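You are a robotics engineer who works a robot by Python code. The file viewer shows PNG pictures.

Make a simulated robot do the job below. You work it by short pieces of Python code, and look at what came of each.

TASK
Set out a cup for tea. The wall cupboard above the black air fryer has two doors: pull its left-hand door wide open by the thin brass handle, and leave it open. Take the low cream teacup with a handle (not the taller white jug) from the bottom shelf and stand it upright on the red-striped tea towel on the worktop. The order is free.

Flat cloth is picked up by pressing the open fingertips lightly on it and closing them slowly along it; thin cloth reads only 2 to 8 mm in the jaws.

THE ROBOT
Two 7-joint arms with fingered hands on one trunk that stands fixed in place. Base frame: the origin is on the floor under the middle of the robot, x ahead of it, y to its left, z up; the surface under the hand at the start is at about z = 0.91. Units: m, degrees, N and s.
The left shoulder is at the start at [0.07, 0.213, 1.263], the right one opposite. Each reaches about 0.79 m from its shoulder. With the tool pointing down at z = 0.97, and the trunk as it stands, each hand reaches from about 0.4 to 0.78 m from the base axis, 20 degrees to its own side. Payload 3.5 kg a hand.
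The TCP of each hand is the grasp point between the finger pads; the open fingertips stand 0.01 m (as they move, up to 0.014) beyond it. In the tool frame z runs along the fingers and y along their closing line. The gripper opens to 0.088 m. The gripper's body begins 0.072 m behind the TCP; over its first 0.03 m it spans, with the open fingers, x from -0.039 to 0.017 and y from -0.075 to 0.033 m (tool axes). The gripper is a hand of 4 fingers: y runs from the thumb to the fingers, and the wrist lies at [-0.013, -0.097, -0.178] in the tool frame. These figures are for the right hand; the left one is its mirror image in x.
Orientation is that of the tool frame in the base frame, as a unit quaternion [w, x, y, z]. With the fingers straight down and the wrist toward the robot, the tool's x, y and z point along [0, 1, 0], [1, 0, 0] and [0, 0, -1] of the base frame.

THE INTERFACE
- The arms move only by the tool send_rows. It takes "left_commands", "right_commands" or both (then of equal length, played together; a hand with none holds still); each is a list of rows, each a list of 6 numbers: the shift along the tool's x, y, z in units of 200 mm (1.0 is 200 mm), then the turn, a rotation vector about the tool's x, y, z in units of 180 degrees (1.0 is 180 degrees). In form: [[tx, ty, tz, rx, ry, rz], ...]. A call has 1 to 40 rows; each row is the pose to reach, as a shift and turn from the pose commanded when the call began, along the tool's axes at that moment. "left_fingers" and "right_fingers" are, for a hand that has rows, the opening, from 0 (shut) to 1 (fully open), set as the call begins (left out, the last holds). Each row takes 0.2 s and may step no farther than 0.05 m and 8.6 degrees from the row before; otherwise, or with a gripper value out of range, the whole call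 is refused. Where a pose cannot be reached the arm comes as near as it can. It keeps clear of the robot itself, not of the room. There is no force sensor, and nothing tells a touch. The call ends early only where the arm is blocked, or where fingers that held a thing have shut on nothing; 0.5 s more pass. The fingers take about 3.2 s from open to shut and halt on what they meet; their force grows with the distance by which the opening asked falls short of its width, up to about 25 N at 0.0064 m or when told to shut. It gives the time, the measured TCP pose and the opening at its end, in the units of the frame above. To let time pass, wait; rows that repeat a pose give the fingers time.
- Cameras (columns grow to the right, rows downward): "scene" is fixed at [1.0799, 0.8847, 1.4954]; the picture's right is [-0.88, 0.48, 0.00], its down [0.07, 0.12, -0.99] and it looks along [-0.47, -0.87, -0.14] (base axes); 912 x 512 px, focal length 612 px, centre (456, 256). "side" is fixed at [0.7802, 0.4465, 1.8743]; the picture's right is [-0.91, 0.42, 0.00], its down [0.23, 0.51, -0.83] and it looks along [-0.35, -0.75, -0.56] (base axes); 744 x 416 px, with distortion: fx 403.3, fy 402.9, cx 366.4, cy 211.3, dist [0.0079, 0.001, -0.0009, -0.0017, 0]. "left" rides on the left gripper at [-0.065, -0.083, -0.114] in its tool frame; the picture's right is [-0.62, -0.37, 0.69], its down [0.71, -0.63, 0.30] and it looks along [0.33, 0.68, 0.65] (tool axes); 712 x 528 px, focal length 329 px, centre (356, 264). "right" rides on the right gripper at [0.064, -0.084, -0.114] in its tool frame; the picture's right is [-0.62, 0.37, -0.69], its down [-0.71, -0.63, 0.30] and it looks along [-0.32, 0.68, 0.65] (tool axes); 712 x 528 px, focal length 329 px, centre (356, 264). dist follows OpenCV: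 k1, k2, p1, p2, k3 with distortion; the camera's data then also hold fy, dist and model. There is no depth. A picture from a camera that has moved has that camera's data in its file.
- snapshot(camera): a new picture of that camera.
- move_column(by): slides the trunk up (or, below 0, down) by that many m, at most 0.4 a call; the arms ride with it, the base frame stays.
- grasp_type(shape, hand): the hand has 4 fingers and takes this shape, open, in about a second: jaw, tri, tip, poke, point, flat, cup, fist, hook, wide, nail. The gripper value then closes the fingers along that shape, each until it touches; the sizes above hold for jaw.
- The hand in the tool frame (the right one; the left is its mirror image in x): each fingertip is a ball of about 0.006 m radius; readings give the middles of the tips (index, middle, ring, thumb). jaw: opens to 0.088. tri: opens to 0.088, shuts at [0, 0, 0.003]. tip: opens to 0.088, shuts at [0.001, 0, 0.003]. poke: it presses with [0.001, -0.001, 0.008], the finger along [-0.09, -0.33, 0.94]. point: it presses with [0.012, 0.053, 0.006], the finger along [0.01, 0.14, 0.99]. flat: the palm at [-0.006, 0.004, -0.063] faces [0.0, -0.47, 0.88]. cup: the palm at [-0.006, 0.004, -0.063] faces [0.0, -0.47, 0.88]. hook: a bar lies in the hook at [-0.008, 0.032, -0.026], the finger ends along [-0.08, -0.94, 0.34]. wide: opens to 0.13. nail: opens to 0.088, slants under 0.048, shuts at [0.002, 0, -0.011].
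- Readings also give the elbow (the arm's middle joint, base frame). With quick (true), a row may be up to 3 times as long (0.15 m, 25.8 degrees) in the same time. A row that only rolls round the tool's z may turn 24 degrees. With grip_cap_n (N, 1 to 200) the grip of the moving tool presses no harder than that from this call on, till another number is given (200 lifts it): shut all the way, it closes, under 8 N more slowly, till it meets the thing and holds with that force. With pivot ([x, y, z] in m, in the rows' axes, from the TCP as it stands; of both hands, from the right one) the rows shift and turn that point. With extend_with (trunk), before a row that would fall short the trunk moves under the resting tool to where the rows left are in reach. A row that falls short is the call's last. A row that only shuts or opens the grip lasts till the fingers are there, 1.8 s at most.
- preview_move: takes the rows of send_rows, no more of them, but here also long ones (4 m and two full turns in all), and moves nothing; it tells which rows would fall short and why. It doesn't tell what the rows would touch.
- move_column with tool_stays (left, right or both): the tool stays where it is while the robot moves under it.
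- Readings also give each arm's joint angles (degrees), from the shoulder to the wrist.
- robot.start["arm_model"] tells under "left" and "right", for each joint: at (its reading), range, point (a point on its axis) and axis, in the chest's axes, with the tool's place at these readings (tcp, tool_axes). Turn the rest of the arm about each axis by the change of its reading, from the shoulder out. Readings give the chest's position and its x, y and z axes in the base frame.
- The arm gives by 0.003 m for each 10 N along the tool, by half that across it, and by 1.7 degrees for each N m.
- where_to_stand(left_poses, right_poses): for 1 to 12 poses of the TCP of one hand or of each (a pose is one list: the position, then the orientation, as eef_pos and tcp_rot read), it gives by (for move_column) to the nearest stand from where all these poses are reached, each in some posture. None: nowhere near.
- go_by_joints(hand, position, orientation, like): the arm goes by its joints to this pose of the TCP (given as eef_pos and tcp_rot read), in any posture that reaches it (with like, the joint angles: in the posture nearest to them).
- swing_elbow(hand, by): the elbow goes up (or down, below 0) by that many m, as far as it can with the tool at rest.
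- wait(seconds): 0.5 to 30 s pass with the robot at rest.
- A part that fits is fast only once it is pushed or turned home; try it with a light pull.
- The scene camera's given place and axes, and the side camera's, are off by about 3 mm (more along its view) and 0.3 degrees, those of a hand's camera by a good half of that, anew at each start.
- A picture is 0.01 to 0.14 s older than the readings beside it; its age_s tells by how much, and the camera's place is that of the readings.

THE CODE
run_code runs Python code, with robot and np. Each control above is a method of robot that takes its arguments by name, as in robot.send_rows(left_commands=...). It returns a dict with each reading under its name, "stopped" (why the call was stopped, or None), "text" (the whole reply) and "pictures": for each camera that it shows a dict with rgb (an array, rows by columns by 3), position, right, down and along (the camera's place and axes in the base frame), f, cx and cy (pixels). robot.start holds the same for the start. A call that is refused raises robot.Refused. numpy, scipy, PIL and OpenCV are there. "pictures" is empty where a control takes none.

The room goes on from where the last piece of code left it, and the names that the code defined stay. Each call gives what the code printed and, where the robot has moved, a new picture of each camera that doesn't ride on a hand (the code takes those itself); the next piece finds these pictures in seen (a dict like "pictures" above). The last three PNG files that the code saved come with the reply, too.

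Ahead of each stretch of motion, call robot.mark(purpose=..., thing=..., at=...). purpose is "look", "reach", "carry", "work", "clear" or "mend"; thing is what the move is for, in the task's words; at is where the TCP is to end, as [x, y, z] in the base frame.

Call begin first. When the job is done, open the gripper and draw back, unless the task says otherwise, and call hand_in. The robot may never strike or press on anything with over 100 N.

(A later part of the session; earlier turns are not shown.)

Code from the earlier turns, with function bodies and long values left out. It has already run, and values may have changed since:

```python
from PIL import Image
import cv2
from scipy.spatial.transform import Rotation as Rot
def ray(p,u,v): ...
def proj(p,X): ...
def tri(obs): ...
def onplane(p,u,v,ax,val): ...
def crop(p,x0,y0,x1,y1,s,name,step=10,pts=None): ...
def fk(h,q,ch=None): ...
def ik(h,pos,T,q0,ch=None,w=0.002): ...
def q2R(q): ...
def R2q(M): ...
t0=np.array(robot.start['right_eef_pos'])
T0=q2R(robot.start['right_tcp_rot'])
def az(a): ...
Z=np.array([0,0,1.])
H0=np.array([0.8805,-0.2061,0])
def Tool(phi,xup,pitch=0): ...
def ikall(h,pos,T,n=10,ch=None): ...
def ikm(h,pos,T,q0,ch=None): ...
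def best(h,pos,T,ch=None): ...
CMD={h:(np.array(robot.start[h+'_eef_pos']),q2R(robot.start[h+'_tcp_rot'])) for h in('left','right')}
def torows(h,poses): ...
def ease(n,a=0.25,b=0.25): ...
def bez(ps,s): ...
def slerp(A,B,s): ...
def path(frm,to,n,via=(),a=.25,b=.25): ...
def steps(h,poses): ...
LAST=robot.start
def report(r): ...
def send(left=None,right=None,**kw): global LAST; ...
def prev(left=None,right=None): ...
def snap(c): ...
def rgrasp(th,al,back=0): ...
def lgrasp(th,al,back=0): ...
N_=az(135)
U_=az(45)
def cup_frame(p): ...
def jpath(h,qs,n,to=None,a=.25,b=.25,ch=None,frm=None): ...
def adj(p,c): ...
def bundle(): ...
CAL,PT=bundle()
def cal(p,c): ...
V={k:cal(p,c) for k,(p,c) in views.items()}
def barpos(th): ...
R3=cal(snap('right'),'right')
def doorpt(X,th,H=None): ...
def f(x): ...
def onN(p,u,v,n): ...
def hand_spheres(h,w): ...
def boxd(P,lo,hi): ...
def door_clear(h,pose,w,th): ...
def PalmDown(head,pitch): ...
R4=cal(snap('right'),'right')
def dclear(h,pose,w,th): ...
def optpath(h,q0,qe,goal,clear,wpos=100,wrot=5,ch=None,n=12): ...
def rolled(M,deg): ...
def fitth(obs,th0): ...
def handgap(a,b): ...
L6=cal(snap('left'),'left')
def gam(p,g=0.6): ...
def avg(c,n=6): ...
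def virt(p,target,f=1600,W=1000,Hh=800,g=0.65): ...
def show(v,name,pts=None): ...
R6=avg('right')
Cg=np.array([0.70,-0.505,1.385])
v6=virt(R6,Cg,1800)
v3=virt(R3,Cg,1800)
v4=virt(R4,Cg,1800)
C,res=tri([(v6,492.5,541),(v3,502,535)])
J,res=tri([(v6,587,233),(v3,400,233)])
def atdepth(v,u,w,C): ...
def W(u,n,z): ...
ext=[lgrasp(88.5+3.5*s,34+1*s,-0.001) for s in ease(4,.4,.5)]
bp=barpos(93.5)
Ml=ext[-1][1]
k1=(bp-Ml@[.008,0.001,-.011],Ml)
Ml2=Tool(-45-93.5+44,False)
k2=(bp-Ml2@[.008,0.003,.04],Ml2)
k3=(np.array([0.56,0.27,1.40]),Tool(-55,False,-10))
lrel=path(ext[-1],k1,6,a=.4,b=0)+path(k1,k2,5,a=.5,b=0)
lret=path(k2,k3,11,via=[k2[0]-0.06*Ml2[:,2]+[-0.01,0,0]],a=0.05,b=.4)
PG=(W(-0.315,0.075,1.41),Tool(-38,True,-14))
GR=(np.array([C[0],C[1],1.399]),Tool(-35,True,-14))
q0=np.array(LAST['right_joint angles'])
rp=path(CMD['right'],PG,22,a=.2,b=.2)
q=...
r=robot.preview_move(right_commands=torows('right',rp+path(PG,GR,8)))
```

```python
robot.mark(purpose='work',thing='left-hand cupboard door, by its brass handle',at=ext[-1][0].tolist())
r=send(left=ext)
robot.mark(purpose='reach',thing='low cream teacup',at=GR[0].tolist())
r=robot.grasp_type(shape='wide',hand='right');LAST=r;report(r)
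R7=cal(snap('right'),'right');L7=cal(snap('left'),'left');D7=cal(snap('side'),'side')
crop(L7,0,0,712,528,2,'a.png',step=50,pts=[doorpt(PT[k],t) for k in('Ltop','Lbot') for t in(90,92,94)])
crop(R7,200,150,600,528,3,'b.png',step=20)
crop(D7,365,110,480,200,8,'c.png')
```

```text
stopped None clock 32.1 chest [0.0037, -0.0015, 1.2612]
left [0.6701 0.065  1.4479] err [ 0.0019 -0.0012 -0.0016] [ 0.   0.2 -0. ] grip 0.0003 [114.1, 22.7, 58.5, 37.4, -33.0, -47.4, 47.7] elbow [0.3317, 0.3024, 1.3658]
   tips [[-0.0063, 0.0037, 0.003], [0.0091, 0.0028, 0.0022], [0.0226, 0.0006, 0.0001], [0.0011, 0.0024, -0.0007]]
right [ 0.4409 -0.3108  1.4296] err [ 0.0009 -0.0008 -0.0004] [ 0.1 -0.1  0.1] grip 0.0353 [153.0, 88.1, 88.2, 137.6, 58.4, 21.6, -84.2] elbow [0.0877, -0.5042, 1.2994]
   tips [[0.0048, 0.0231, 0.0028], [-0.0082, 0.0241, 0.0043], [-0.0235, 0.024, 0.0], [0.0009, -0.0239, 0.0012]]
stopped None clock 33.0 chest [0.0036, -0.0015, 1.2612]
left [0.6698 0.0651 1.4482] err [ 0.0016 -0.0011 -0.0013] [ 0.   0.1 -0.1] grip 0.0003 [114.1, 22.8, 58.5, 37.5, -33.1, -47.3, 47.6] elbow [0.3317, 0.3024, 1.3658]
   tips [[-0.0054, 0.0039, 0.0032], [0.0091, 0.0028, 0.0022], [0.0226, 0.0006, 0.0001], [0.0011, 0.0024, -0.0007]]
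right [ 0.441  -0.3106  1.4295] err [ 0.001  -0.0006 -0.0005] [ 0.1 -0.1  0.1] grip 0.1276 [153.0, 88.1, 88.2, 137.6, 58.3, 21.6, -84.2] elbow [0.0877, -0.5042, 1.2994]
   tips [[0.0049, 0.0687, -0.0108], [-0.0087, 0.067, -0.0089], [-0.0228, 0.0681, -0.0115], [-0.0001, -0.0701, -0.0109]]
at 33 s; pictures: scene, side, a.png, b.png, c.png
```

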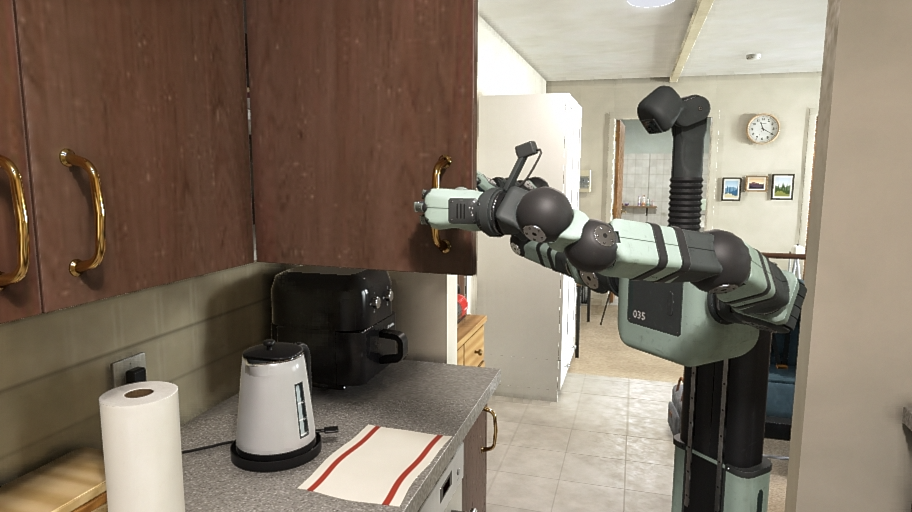

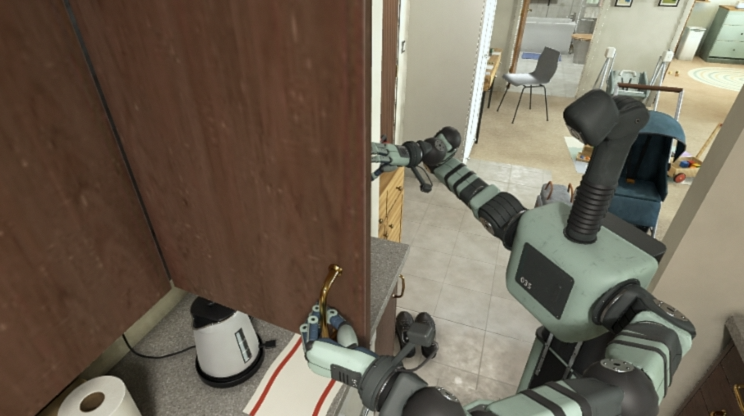

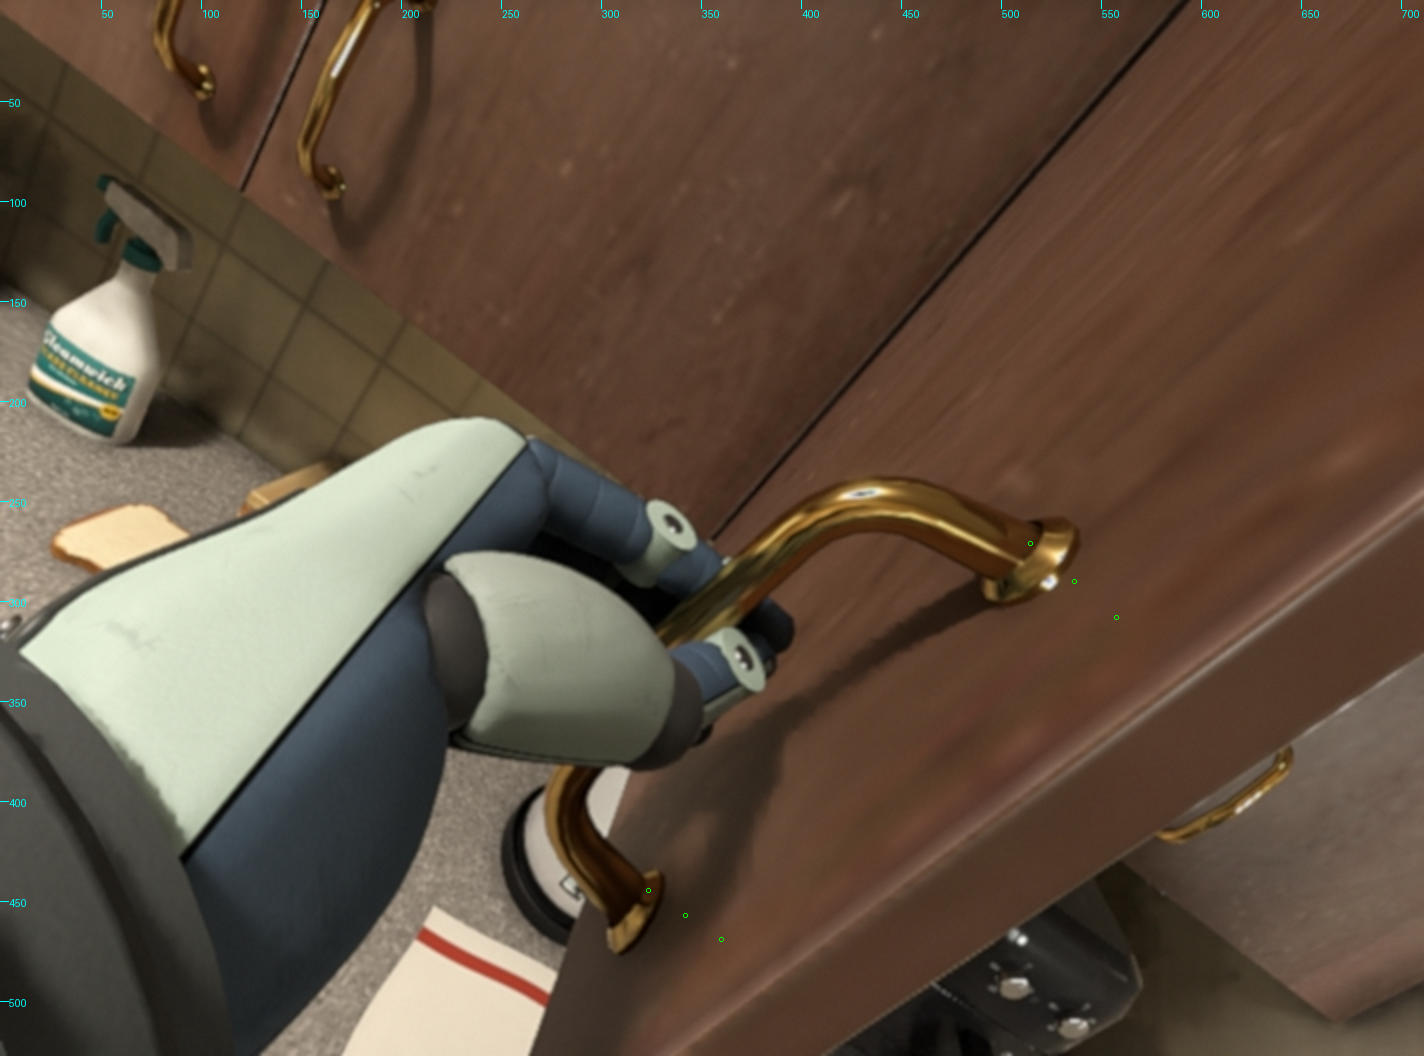

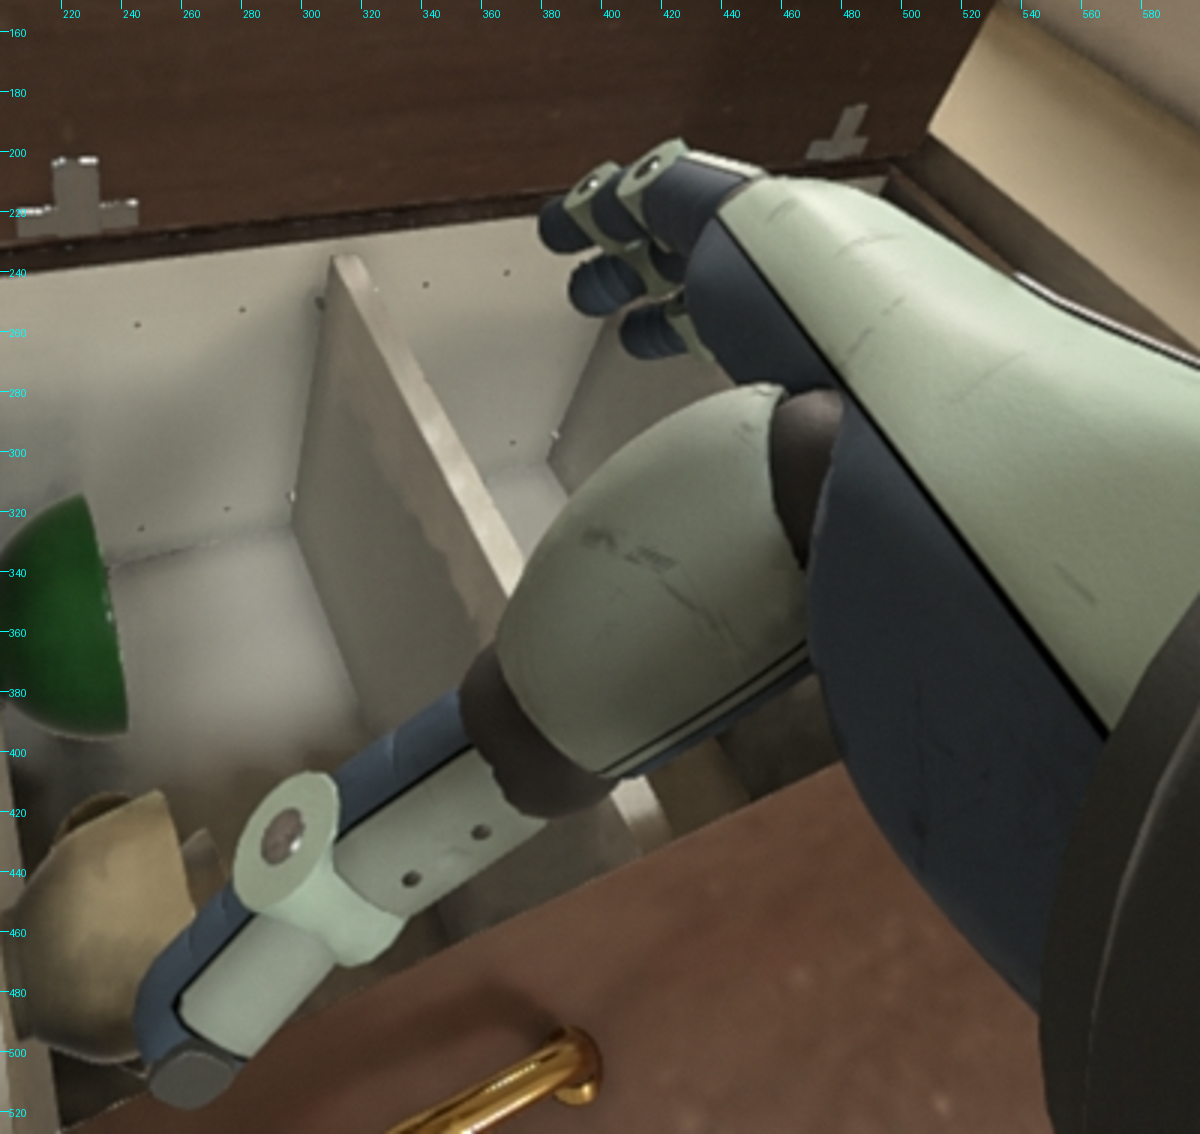

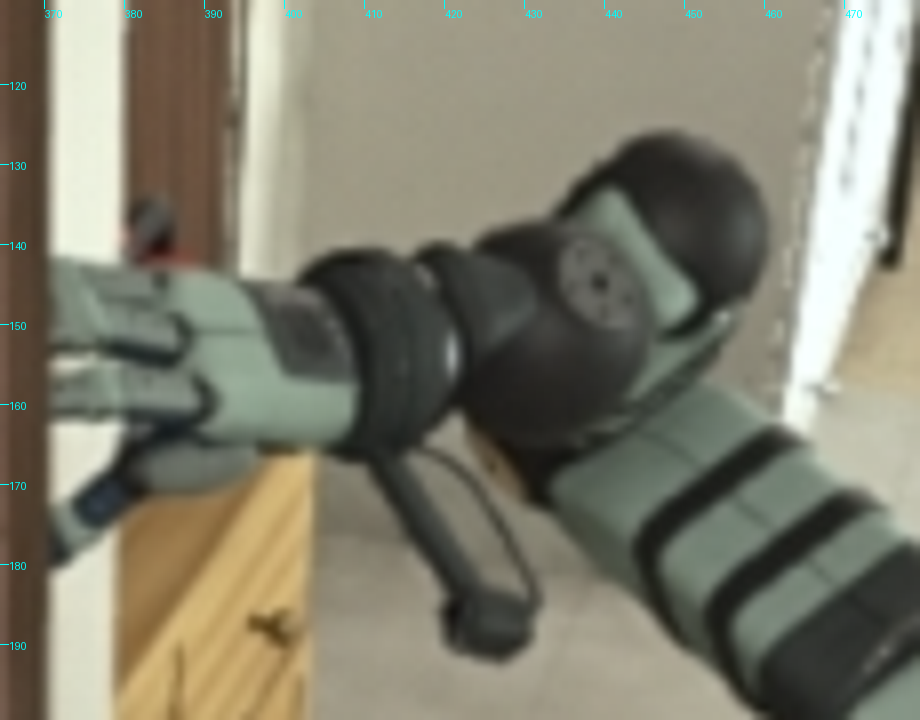

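```python
TH,res=fitth([(L7,PT['Ltop'],515,280),(L7,PT['Lbot'],318,455)],92);print(TH,res)
tp=np.array(LAST['right_eef_pos']);TM=q2R(LAST['right_tcp_rot'])
def intool(cam,tp,TM,u,v,x):
    o,d=ray(cam,u,v);o=(o-tp)@TM;d=d@TM;return (o+d*(x-o[0])/d[0]).round(3)
print('wide',[intool(R7,tp,TM,*a) for a in[(388,224,.005),(396,211,.013),(415,205,.015),(294,428,.007),(378,395,0),(265,490,0)]])
print('jaw',[intool(V['R'],t0,T0,*a) for a in[(360,252,.005),(366,241,.013),(388,233,.015),(294,396,.007),(365,378,0),(275,425,0)]])
def wide_spheres(w):
    k=(w-.088)/.04;a=w/2+.006;zt=.002-.012*max(k,0)**1.3
    def seg(p,q,r0,r1,n=3): return [(*(np.array(p)*(1-t)+np.array(q)*t),r0*(1-t)+r1*t) for t in np.linspace(0,1,n,endpoint=False)]
    tt=(0,-a,zt-.001);ip=(0,-a+.006+.003*k,zt-.019);mc=(0,-.034-.008*k,-.043-.004*k);tb=(0,-.026,-.075)
    s=seg(tt,ip,.006,.0075,2)+seg(ip,mc,.0075,.009)+seg(mc,tb,.010,.014)
    nth=len(s)
    for x0,x1,b in((.005,.011,0),(-.009,-.009,.004),(-.023,-.03,0)):
        t=(x0,a,zt);d=(x0,a+.001+b*.6,zt-.013);pp=((x0+x1)/2,a+b-.004*k,zt-.035);m=(x1,.028+b,-.066)
        s+=seg(t,d,.006,.0075,2)+seg(d,pp,.0075,.0075)+seg(pp,m,.008,.008,4)+[(*m,.009)]
    s+=[(x,y,z,.013) for x in(.004,-.011,-.026) for y,z in((.022,-.069),(.008,-.076),(-.015,-.089))]
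    s+=[(-.013,-.045,-.108,.033),(-.013,-.064,-.134,.033),(-.013,-.097,-.178,.04),(.064,-.084,-.114,.022),(.035,-.07,-.115,.012)]
    return np.array(s)
CC=cup_frame(C)
def cupd(Pc):
    r=np.hypot(Pc[:,0]-CC[0],Pc[:,1]-CC[1]);z=Pc[:,2]
    pz=np.linspace(1.349,1.4125,40);pr=np.interp(pz,[1.349,1.3536,1.369,1.3823,1.3976,1.4125],[.0215,.0217,.035,.0407,.0426,.0442])
    d=np.sqrt((r[:,None]-pr)**2+(z[:,None]-pz)**2).min(1)
    return np.where((r<np.interp(z,pz,pr))&(z<1.4125),-d,d)
def clr(pose,w):
    s=wide_spheres(w);Wp=pose[0]+s[:,:3]@pose[1].T;Pc=np.c_[(Wp-H0)@U_,(Wp-H0)@N_,Wp[:,2]]
    door=np.minimum(boxd(Pc,[-.8,-.019,1.333],[-.4035,.001,2]),boxd(Pc,[-.456,0,1.37],[-.444,.049,1.513]))-s[:,3]
    return np.array([door.min(),(cupd(Pc)-s[:,3]).min(),(boxd(Pc,[-.8,-.33,1.331],[0,-.02,1.349])-s[:,3]).min()])
for w in(.105,.115):
 for phi in(-45,-35,-25,-15):
  T=Tool(phi,True,-12);row=[]
  for n_ in(.02,-.01,-.03,-.045,-.06,-.07,-.077):
    us=np.arange(-.36,-.29,.001);cs=[clr((W(u,n_,1.399),T),w)[:2].min() for u in us];i=int(np.argmax(cs));row.append(f'{us[i]:.3f}:{cs[i]*1000:.0f}')
  print(w,phi,row,clr((W(CC[0],CC[1],1.399),T),w).round(4),clr((W(CC[0],CC[1],1.399),T),.086).round(4))
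```

```text
93.752755070225 [ 1.1 -2.8  4.9 -5.2]
wide [array([ 0.005,  0.071, -0.01 ]), array([ 0.013,  0.062, -0.026]), array([ 0.015,  0.051, -0.043]), array([ 0.007, -0.054, -0.024]), array([ 0.   , -0.039, -0.047]), array([ 0.   , -0.069, -0.014])]
jaw [array([0.005, 0.05 , 0.002]), array([ 0.013,  0.042, -0.014]), array([ 0.015,  0.034, -0.034]), array([ 0.007, -0.044, -0.015]), array([ 0.   , -0.034, -0.039]), array([ 0.   , -0.051, -0.   ])]
0.105 -45 ['-0.293:49', '-0.310:25', '-0.321:13', '-0.327:8', '-0.331:4', '-0.336:6', '-0.336:5'] [0.0089 0.003  0.0219] [ 0.015  -0.0044  0.0211]
0.105 -35 ['-0.299:40', '-0.314:17', '-0.322:6', '-0.327:2', '-0.333:3', '-0.337:6', '-0.335:5'] [0.0085 0.003  0.0219] [ 0.0111 -0.0044  0.0211]
0.105 -25 ['-0.303:31', '-0.317:9', '-0.325:0', '-0.331:-1', '-0.335:2', '-0.336:4', '-0.335:5'] [0.0045 0.003  0.0219] [ 0.0045 -0.0044  0.0211]
0.105 -15 ['-0.309:22', '-0.322:2', '-0.330:-3', '-0.334:-3', '-0.335:-1', '-0.334:1', '-0.333:3'] [-0.0022  0.003   0.0219] [-0.0022 -0.0044  0.0211]
0.115 -45 ['-0.291:48', '-0.303:27', '-0.314:14', '-0.321:9', '-0.326:5', '-0.329:5', '-0.333:8'] [0.0052 0.0057 0.0226] [ 0.015  -0.0044  0.0211]
0.115 -35 ['-0.292:42', '-0.308:18', '-0.317:8', '-0.322:3', '-0.327:3', '-0.332:6', '-0.333:8'] [0.0059 0.0057 0.0226] [ 0.0111 -0.0044  0.0211]
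0.115 -25 ['-0.297:32', '-0.311:10', '-0.319:1', '-0.325:-0', '-0.331:3', '-0.333:7', '-0.333:8'] [0.0045 0.0057 0.0226] [ 0.0045 -0.0044  0.0211]
0.115 -15 ['-0.304:23', '-0.316:2', '-0.324:-3', '-0.329:-2', '-0.331:1', '-0.331:4', '-0.330:6'] [-0.0022  0.0057  0.0226] [-0.0022 -0.0044  0.0211]
at 33 s; pictures: none, as the robot has not moved
```

```python
tl=np.array(robot.start['left_eef_pos']);Tl=q2R(robot.start['left_tcp_rot'])
for nm,a,b in[('ring PIP',(538.7,112.3),(449.2,178.2)),('ring DIP',(535.5,125.8),(444,191.8)),('ring tip',(533.5,134),(441.5,197.5)),('mid PIP',(529.8,114),(438.2,175.8)),('thumb IP',(570.5,127.3),(485.2,170.8)),('ring MCP',(547.3,93.3),(462,154.8)),('mid MCP',(539.5,93.7),(451.5,149.5)),('thumb MCP',(563.7,112.3),(481,156.7)),('thumb tip',(570.8,137.5),(484.8,178.7))]:
    X,res=tri([(V['S'],*a),(V['D'],*b)]);print(nm,((X-tl)@Tl).round(4),res)
q=np.array([139,-17,-10,67,70,-26,103.])
for phi in(-35,-40,-45):
  for pit in(-5,-12):
    out=[]
    for u,n_ in((-.315,.06),(-.32,0),(-.327,-.045),(-.336,-.077)):
        qq,e,m,pts=ikm('right',W(u,n_,1.399),Tool(phi,True,pit),q);out.append((round(e,3),round(m),qq.round().astype(int).tolist()))
    print(phi,pit,*out,sep='\n   ')
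```

```text
ring PIP [ 0.0337  0.048  -0.0372] [[-0.6, 0.0], [0.7, 0.0]]
ring DIP [ 0.0328  0.0534 -0.015 ] [[-0.6, 0.0], [0.7, 0.1]]
ring tip [ 0.0273  0.0529 -0.0018] [[-0.5, 0.0], [0.5, 0.0]]
mid PIP [ 0.0183  0.0558 -0.0352] [[-1.0, 0.0], [1.1, 0.1]]
thumb IP [ 0.0082 -0.0413 -0.0169] [[-0.4, 0.0], [0.5, 0.0]]
ring MCP [ 0.0308  0.0287 -0.0695] [[-0.5, 0.0], [0.6, 0.0]]
mid MCP [ 0.012   0.0324 -0.0705] [[-1.2, 0.1], [1.4, 0.1]]
thumb MCP [ 0.0047 -0.0292 -0.0428] [[0.2, -0.0], [-0.2, 0.0]]
thumb tip [ 0.0046 -0.0463  0.0006] [[-0.1, 0.0], [0.2, 0.0]]
-35
   -5
   (np.float64(0.0), 8, [138, -15, -6, 73, 70, -12, 115])
   (np.float64(0.0), 14, [129, -9, -13, 56, 66, -13, 108])
   (np.float64(0.0), 19, [119, -4, -20, 37, 62, -19, 102])
   (np.float64(0.0), 21, [111, -2, -39, 26, 50, -34, 109])
-35
   -12
   (np.float64(0.0), 9, [140, -14, -6, 70, 69, -18, 107])
   (np.float64(0.0), 14, [129, -9, -14, 52, 64, -20, 100])
   (np.float64(0.0), 19, [117, -4, -23, 30, 61, -29, 94])
   (np.float64(0.0), 21, [112, -2, -46, 26, 41, -44, 111])
-40
   -5
   (np.float64(0.0), 5, [133, -18, -14, 65, 71, -21, 113])
   (np.float64(0.0), 10, [121, -13, -25, 46, 65, -26, 108])
   (np.float64(0.0), 17, [109, -6, -43, 25, 57, -41, 108])
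   (np.float64(0.0), 20, [106, -3, -64, 25, 31, -52, 132])
-40
   -12
   (np.float64(0.0), 5, [134, -18, -15, 62, 69, -27, 106])
   (np.float64(0.0), 11, [121, -12, -27, 42, 64, -34, 100])
   (np.float64(0.0), 18, [110, -5, -48, 25, 49, -51, 108])
   (np.float64(0.0), 21, [109, -2, -69, 25, 15, -58, 139])
-45
   -5
   (np.float64(0.0), 1, [125, -22, -26, 57, 70, -33, 112])
   (np.float64(0.0), 10, [111, -13, -42, 32, 65, -44, 106])
   (np.float64(0.0), 17, [105, -6, -66, 24, 39, -60, 127])
   (np.float64(0.002), 10, [104, 3, -84, 12, 1, -68, 161])
-45
   -12
   (np.float64(0.0), 2, [126, -21, -28, 54, 68, -40, 105])
   (np.float64(0.0), 13, [110, -10, -48, 25, 63, -55, 100])
   (np.float64(0.0), 17, [108, -6, -68, 24, 28, -66, 130])
   (np.float64(0.008), 9, [107, 3, -79, 11, 0, -70, 154])
at 33 s; pictures: none, as the robot has not moved
```

```python
PG=(W(-0.312,0.05,1.402),Tool(-37,True,-9))
qe,e,m,pts=ikm('right',*PG,[134,-16,-12,64,69,-20,108]);print(qe.round(),e,m)
q0=np.array(LAST['right_joint angles'])
CMD['right']=(np.array(LAST['right_eef_pos']),CMD['right'][1])
ins=[(W(u,n_,1.399),Tool(ph,True,-9)) for u,n_,ph in((-.316,.02,-39),(-.319,-.01,-42),(-.323,-.03,-43),(-.327,-.045,-43),(-.329,-.06,-42),(-.333,-.07,-40),(-.335,-.077,-38))]
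rp=jpath('right',[q0,qe],26,PG,a=.2,b=.2)
for x in rp[1::2]: print(cup_frame(x[0]).round(3),clr(x,.125).round(3))
print(steps('right',rp))
r=robot.preview_move(right_commands=torows('right',rp+ins));print(r['text'][:400])
```

```text
[135. -15. -11.  64.  69. -20. 108.] 7.200751532535784e-06 7.693551376453538
[-0.373  0.235  1.42 ] [0.187 0.265 0.256]
[-0.343  0.23   1.388] [0.197 0.241 0.245]
[-0.307  0.223  1.334] [0.192 0.218 0.199]
[-0.286  0.212  1.276] [0.184 0.201 0.167]
[-0.281  0.194  1.226] [0.177 0.193 0.15 ]
[-0.289  0.168  1.188] [0.163 0.19  0.147]
[-0.306  0.134  1.17 ] [0.148 0.178 0.14 ]
[-0.326  0.097  1.175] [0.117 0.154 0.117]
[-0.342  0.062  1.208] [0.072 0.127 0.081]
[-0.345  0.038  1.266] [0.032 0.104 0.046]
[-0.334  0.035  1.337] [0.019 0.078 0.04 ]
[-0.318  0.045  1.385] [0.038 0.079 0.064]
[-0.312  0.05   1.402] [0.046 0.082 0.073]
(np.float64(0.0371), np.float64(11.56))
every row is in reach
right fingertips at the last pose, as now bent (base frame): [[0.648, -0.545, 1.406], [0.649, -0.543, 1.392], [0.645, -0.541, 1.379], [0.733, -0.435, 1.401]]
at 33 s; pictures: scene, side
```

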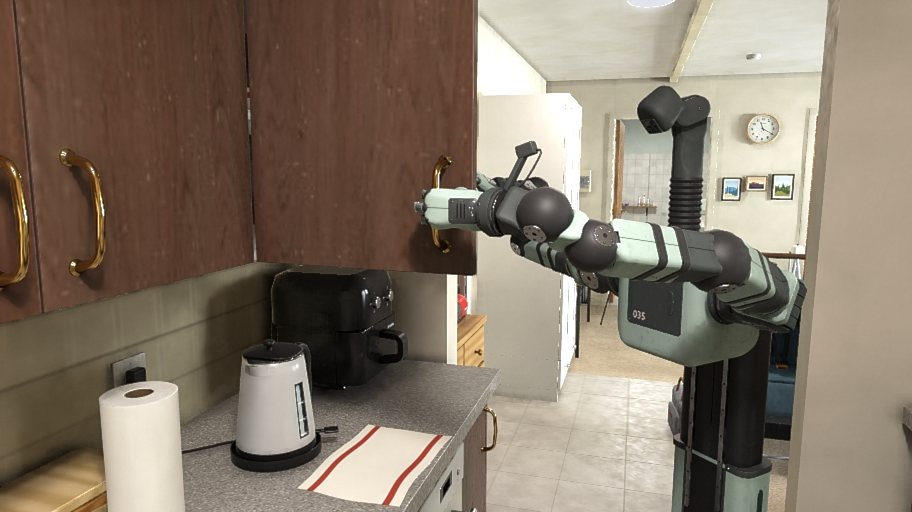

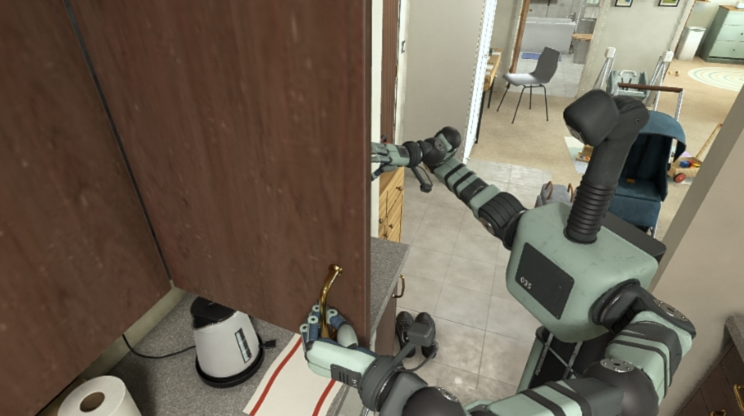

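```python
n=26;ss=ease(n,.2,.2)
rj=jpath('right',[q0,qe],n,PG,a=.2,b=.2);rs=path(CMD['right'],PG,n,a=.2,b=.2)
OK={}
for kp in(0,.15,.3,.5):
    for ko in(0,.5,1):
        rp=[(b[0]+kp*(a[0]-b[0]),slerp(b[1],a[1],ko)) for a,b in zip(rj,rs)]
        r=robot.preview_move(right_commands=torows('right',rp+ins));t=r['text'].split('\n')[0]
        OK[kp,ko]=rp
        print(kp,ko,steps('right',rp),np.min([clr(x,.125) for x in rp],0).round(3),t[t.find('(row'):][:110] if '(row' in t else t)
```

```text
0 0 (np.float64(0.0097), np.float64(6.54)) [0.046 0.082 0.073] (row 10: the arm can't take that pose from this posture; short by 0.007 m and 5.0 degrees; another posture of 
0 0.5 (np.float64(0.0097), np.float64(8.54)) [0.046 0.082 0.073] every row is in reach
0 1 (np.float64(0.0097), np.float64(11.56)) [0.043 0.082 0.073] every row is in reach
0.15 0 (np.float64(0.0113), np.float64(6.54)) [0.042 0.082 0.073] (row 10: joint 5 at its end (1 is at the shoulder); short by 0.009 m and 6.0 degrees; another posture of the a
0.15 0.5 (np.float64(0.0113), np.float64(8.54)) [0.042 0.082 0.073] every row is in reach
0.15 1 (np.float64(0.0113), np.float64(11.56)) [0.039 0.082 0.073] every row is in reach
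0.3 0 (np.float64(0.0144), np.float64(6.54)) [0.036 0.082 0.071] (row 9: joint 5, 7 at its end (1 is at the shoulder); short by 0.006 m and 3.0 degrees; another posture of the
0.3 0.5 (np.float64(0.0144), np.float64(8.54)) [0.036 0.082 0.073] every row is in reach
0.3 1 (np.float64(0.0144), np.float64(11.56)) [0.034 0.082 0.061] every row is in reach
0.5 0 (np.float64(0.0196), np.float64(6.54)) [0.033 0.082 0.062] (row 8: joint 7 at its end (1 is at the shoulder); short by 0.009 m and 3.0 degrees; another posture of the ar
0.5 0.5 (np.float64(0.0196), np.float64(8.54)) [0.032 0.082 0.058] every row is in reach
0.5 1 (np.float64(0.0196), np.float64(11.56)) [0.029 0.081 0.048] every row is in reach
at 33 s; pictures: scene, side
```

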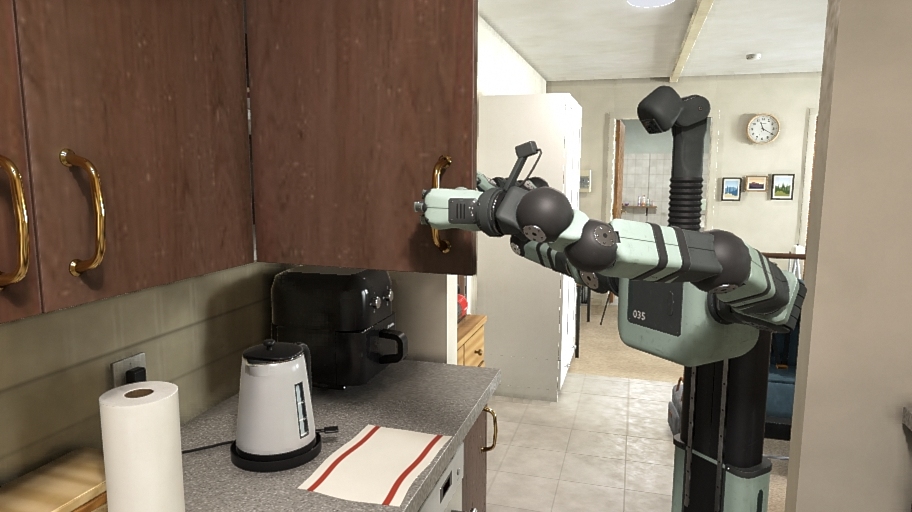

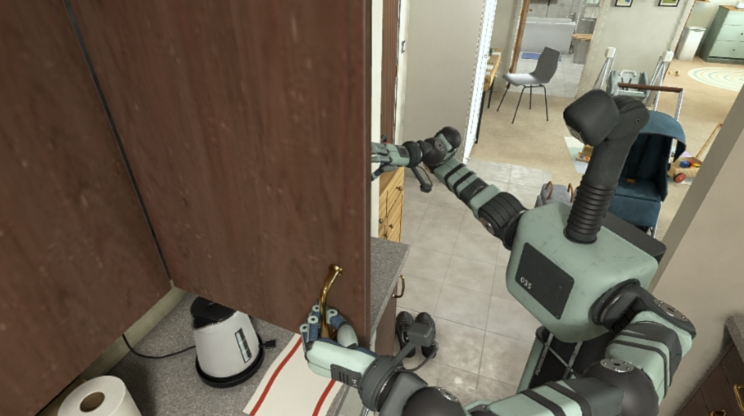

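```python
n=28
rj=jpath('right',[q0,qe],n,PG,a=.2,b=.2);rs=path(CMD['right'],PG,n,a=.2,b=.2)
rp=[(b[0],slerp(b[1],a[1],0.55)) for a,b in zip(rj,rs)]
bp=barpos(TH);Ml=CMD['left'][1];print((bp-CMD['left'][0])@Ml)
k1=(bp-Ml@[.008,0.002,-.010],Ml);Ml2=Tool(-45-TH+42,False)
k2=(bp-Ml2@[.008,0.003,.04],Ml2)
k3=(np.array([0.55,0.22,1.43]),Tool(-85,False,-5))
lp=path(CMD['left'],k1,7,a=.4,b=0)+path(k1,k2,6,a=.5,b=0)+path(k2,k3,15,via=[k2[0]-0.08*Ml2[:,2]+[-0.02,0,0]],a=0.05,b=.5)
print(steps('left',lp),steps('right',rp),[float(min(door_clear('left',x,.035,TH))) for x in lp])
r=prev(left=lp,right=rp)
assert 'every row' in r['text']
robot.mark(purpose='reach',thing='low cream teacup (the left hand lets go of the door handle)',at=PG[0].tolist())
r=send(left=lp,right=rp,left_fingers=0.4,right_fingers=0.87)
R8=avg('right');L8=avg('left')
show(virt(R8,C+[0,0,.04],900,1200,900),'a.png');show(virt(L8,C+[0,0,.04],1800,1000,700),'b.png');Image.fromarray(R8['rgb']).save('c.png')
```

```text
[ 0.008       0.0073746  -0.01892229]
(np.float64(0.0166), np.float64(1.17)) (np.float64(0.009), np.float64(8.11)) [0.001, 0.002, 0.003, 0.005, 0.007, 0.009, 0.011, 0.011, 0.009, 0.009, 0.013, 0.022, 0.031, 0.038, 0.05, 0.06, 0.071, 0.08, 0.088, 0.097, 0.105, 0.109, 0.114, 0.118, 0.122, 0.125, 0.127, 0.127]
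every row is in reach
left fingertips at the last pose, as now bent (base frame): [[0.554, 0.217, 1.434], [0.553, 0.219, 1.42], [0.55, 0.222, 1.407], [0.552, 0.222, 1.429]]
right fingertips at the last pose, as now bent (base frame): [[0.575, -0.44, 1.409], [0.577, -0.438, 1.395], [0.572, -0.436, 1.382], [0.658, -0.328, 1.403]]
stopped None clock 39.8 chest [0.003, 0.0018, 1.2622]
left [0.55   0.2189 1.4307] err [ 0.     -0.0011  0.0007] [ 0.2  0.2 -0.1] grip 0.0339 [163.4, 53.6, 16.0, 94.6, -22.1, -27.3, 33.4] elbow [0.1476, 0.4473, 1.4299]
   tips [[-0.0054, 0.0225, 0.0038], [0.0102, 0.0238, 0.0033], [0.0237, 0.024, 0.0002], [0.0006, -0.0237, 0.0022]]
right [ 0.6251 -0.3913  1.4032] err [0.0006 0.0001 0.0012] [-0.1  0.1 -0.2] grip 0.1128 [135.6, -9.9, -0.1, 61.5, 77.5, -11.1, 102.2] elbow [0.2929, -0.1614, 1.4467]
   tips [[0.0053, 0.0626, -0.0062], [-0.009, 0.0634, -0.0033], [-0.0232, 0.0632, -0.007], [-0.0005, -0.0631, -0.0065]]
at 40 s; pictures: scene, side, a.png, b.png, c.png
```

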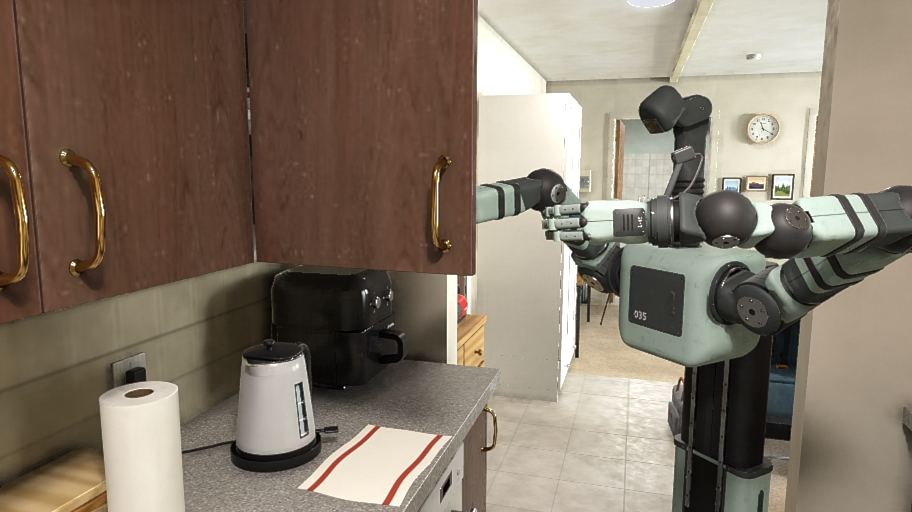

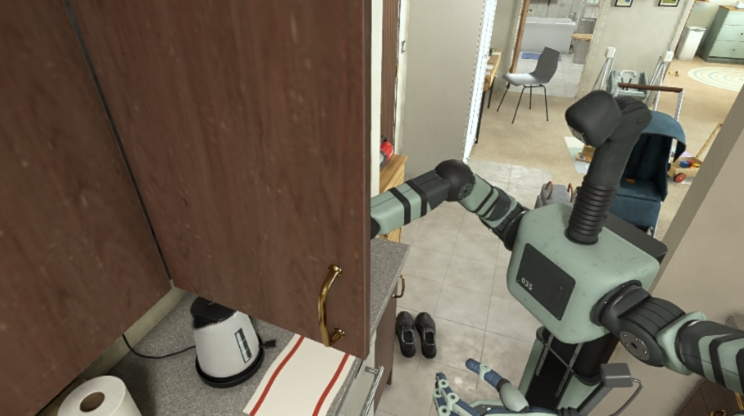

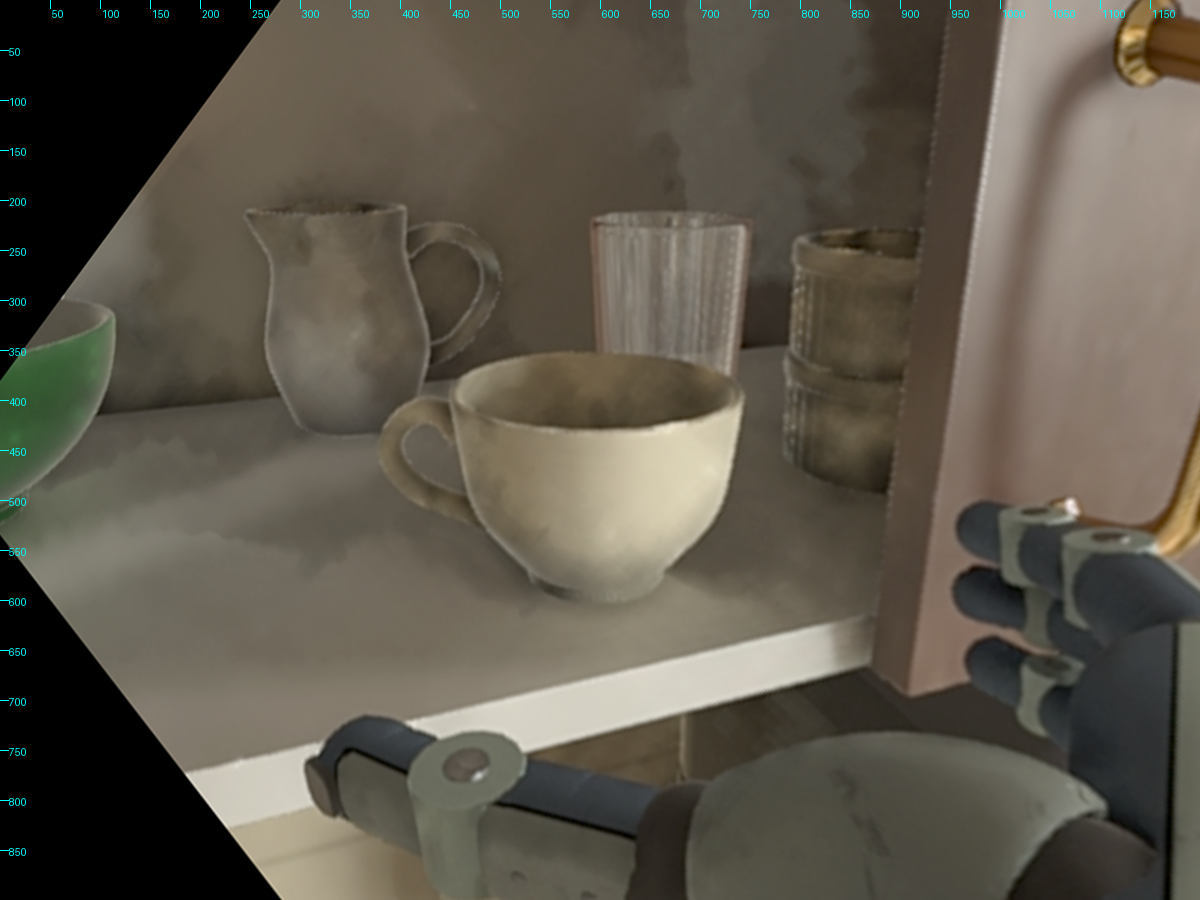

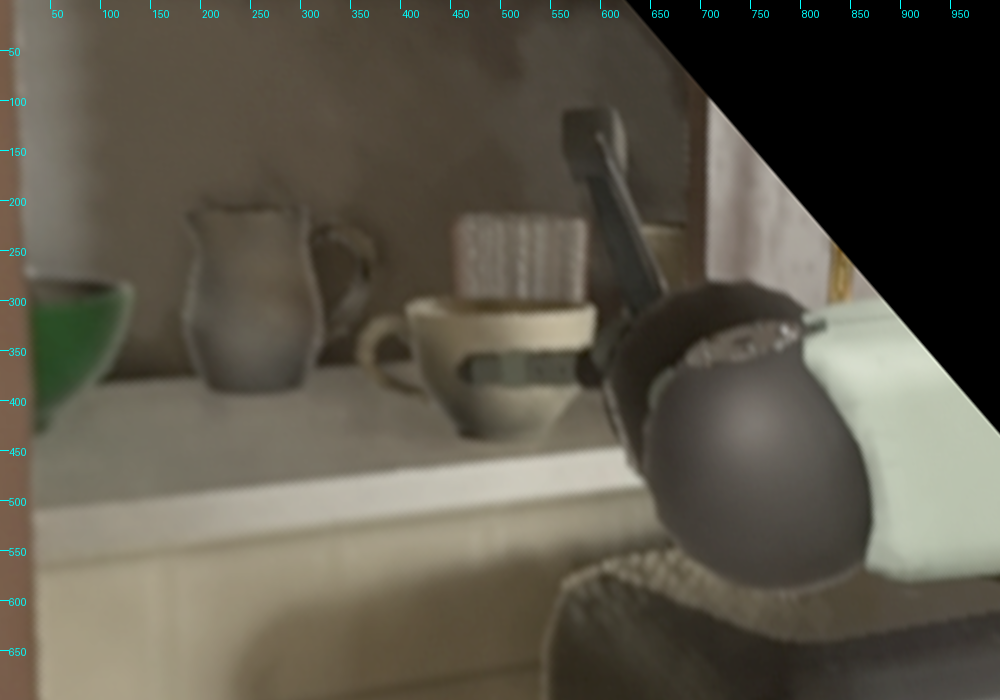

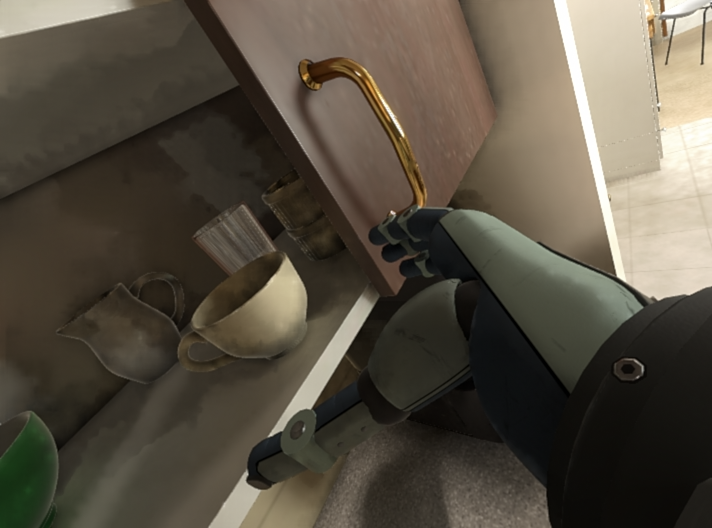

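```python
v8=virt(R8,C+[0,0,.04],900,1200,900);vl=virt(L8,C+[0,0,.04],1800,1000,700)
rim,res=tri([(v8,598,391),(v6,492.5,294),(v3,503,291),(vl,501,305)]);print('rim',rim,res,cup_frame(rim).round(4))
print('door corners',cup_frame(onplane(v8,912,696,2,1.3345)).round(4),cup_frame(onplane(v8,870,667,2,1.3345)).round(4))
def planx(a,b):
    (o1,d1),(o2,d2)=ray(*a),ray(*b);t=np.linalg.solve(np.c_[d1[:2],-d2[:2]],(o2-o1)[:2]);return o1+t[0]*d1
print('front edge',cup_frame(planx((v8,950,420),(v6,697,300))).round(4),cup_frame(planx((v8,950,420),(v3,828,200))).round(4),'back edge',cup_frame(planx((v8,898,420),(v3,807,200))).round(4))
hd,res=tri([(v8,379,447),(v6,295,390),(vl,357,352)]);print('handle',hd,res,np.linalg.norm((hd-C)[:2]),np.degrees(np.arctan2(*(hd-C)[[1,0]])))
for nm,u,v in[('jug front',350,435),('ramekin',830,486),('bowl',0,522)]: print(nm,cup_frame(onplane(v8,u,v,2,1.349)).round(3))
print('glass',cup_frame(planx((v8,592,222),(v3,643,260))).round(3),'bowl right',cup_frame(planx((v8,115,320),(v6,220,328))).round(3))
tp=np.array(LAST['right_eef_pos']);TM=q2R(LAST['right_tcp_rot'])
pts=[C*[1,1,0]+rr*az(a)+Z*z for a in range(0,360,15) for rr,z in((.0442,1.4125),(.0215,1.349))]+[W(-.4035,n_,z) for n_ in(.001,-.019) for z in(1.3345,1.36,1.4,1.45)]+list(tp+wide_spheres(.113)[:38,:3]@TM.T)
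show(v8,'a.png',pts)
```

```text
rim [ 0.694  -0.4983  1.4113] [[3.5, -6.9], [-3.9, 1.5], [-1.7, 6.4], [0.5, -0.1]] [-0.3385 -0.0747  1.4113]
door corners [-0.4011  0.0025  1.3345] [-0.3992 -0.0135  1.3345]
front edge [-4.0350e-01 -3.0000e-04  1.4146e+00] [-4.0420e-01 -1.0000e-03  1.4143e+00] back edge [-0.4048 -0.0207  1.4083]
handle [ 0.7587 -0.4734  1.3894] [[0.5, 2.7], [1.4, -3.4], [-1.0, 0.3]] 0.06879280485632201 22.83769421313247
jug front [-0.28  -0.241  1.349]
ramekin [-0.45  -0.106  1.349]
bowl [-0.15  -0.19   1.349]
glass [-0.409 -0.262  1.438] bowl right [-0.194 -0.233  1.411]
at 40 s; pictures: a.png
```

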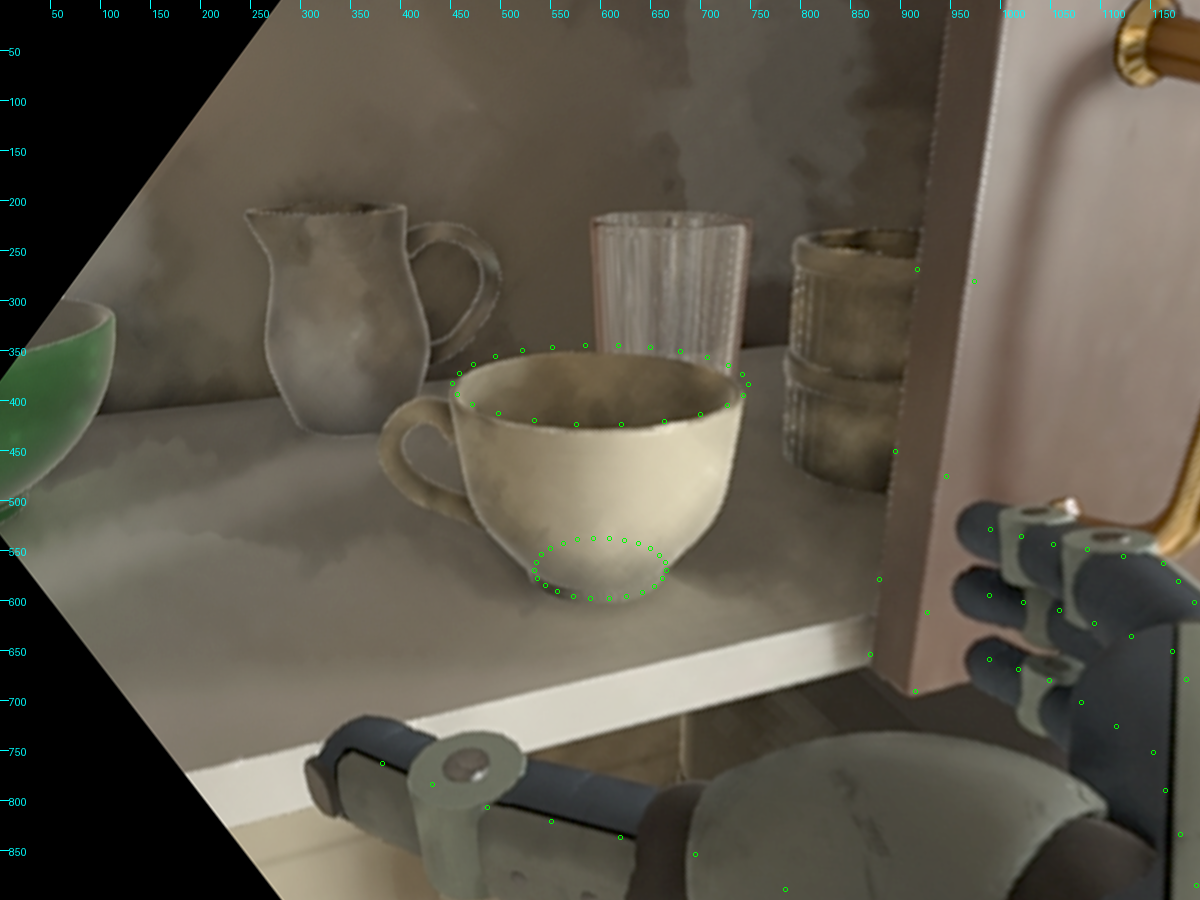

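```python
from scipy.interpolate import PchipInterpolator as PC
C=np.array([0.6950,-0.4995,1.349]);CC=cup_frame(C)
c0=cup_frame(CMD['right'][0])
K=np.array([[c0[1],c0[0],c0[2],-37],[.02,-.3135,1.400,-40],[-.01,-.316,1.398,-43],[-.03,-.3185,1.397,-44],[-.045,-.3225,1.397,-44],[-.06,-.3265,1.397,-42.5],[-.07,-.331,1.397,-40],[-.079,-.3365,1.397,-37]])
fK=PC(-K[:,0],K[:,1:])
def inspose(n_):
    u,z,ph=fK(-n_);return W(u,n_,z),Tool(ph,True,-9)
ns=c0[1]+(-.079-c0[1])*ease(18,.2,.75)
ins=[inspose(n_) for n_ in ns]
q=np.array(LAST['right_joint angles'])
for n_,x in zip(ns,ins):
    q,e,a,pts=ik('right',*x,q);print(round(n_,3),(clr(x,.113)*1000).round(1),q.round(),round(e,4))
r=robot.preview_move(right_commands=torows('right',ins));print(r['text'][:400])
```

```text
0.048 [45.3 74.8 68.3] [134. -10.  -1.  59.  77. -12. 101.] 0.0
0.042 [41.  70.  63.6] [132. -10.  -2.  56.  77. -13. 100.] 0.0
0.033 [34.3 62.3 55.8] [129. -10.  -5.  50.  77. -15.  98.] 0.0
0.02 [26.4 51.8 45.5] [124. -10. -10.  42.  77. -19.  95.] 0.0
0.006 [20.9 41.4 35.5] [116. -10. -22.  31.  74. -30.  93.] 0.0
-0.006 [15.6 32.1 27.4] [111. -10. -40.  26.  66. -45.  99.] 0.0
-0.018 [12.8 23.6 21.9] [108.  -9. -51.  24.  57. -54. 107.] 0.0
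-0.028 [11.5 16.5 20. ] [106.  -7. -58.  21.  49. -60. 114.] 0.0
-0.038 [ 9.4 11.1 20. ] [105.  -5. -62.  19.  43. -63. 119.] 0.0
-0.047 [ 7.6  7.6 20. ] [105.  -3. -66.  17.  37. -65. 124.] 0.0
-0.054 [ 5.5  5.1 20. ] [105.  -2. -67.  16.  34. -65. 127.] 0.0
-0.061 [ 3.8  4.1 20. ] [105.  -1. -66.  15.  32. -64. 127.] 0.0
-0.066 [ 5.8  4.8 20. ] [105.  -0. -64.  15.  34. -61. 125.] 0.0
-0.071 [ 7.8  6.3 20. ] [105.   1. -61.  15.  37. -58. 121.] 0.0
-0.074 [ 9.3  8.2 20. ] [105.   1. -58.  14.  39. -56. 118.] 0.0
-0.077 [ 9.8  7.6 20. ] [105.   2. -55.  13.  41. -54. 115.] 0.0
-0.078 [10.   5.7 20. ] [105.   3. -54.  12.  43. -53. 113.] 0.0
-0.079 [10.2  5.1 20. ] [105.   3. -53.  12.  43. -53. 113.] 0.0
every row is in reach
right fingertips at the last pose, as now bent (base frame): [[0.658, -0.546, 1.404], [0.657, -0.546, 1.389], [0.653, -0.543, 1.376], [0.732, -0.445, 1.399]]
at 40 s; pictures: scene, side
```

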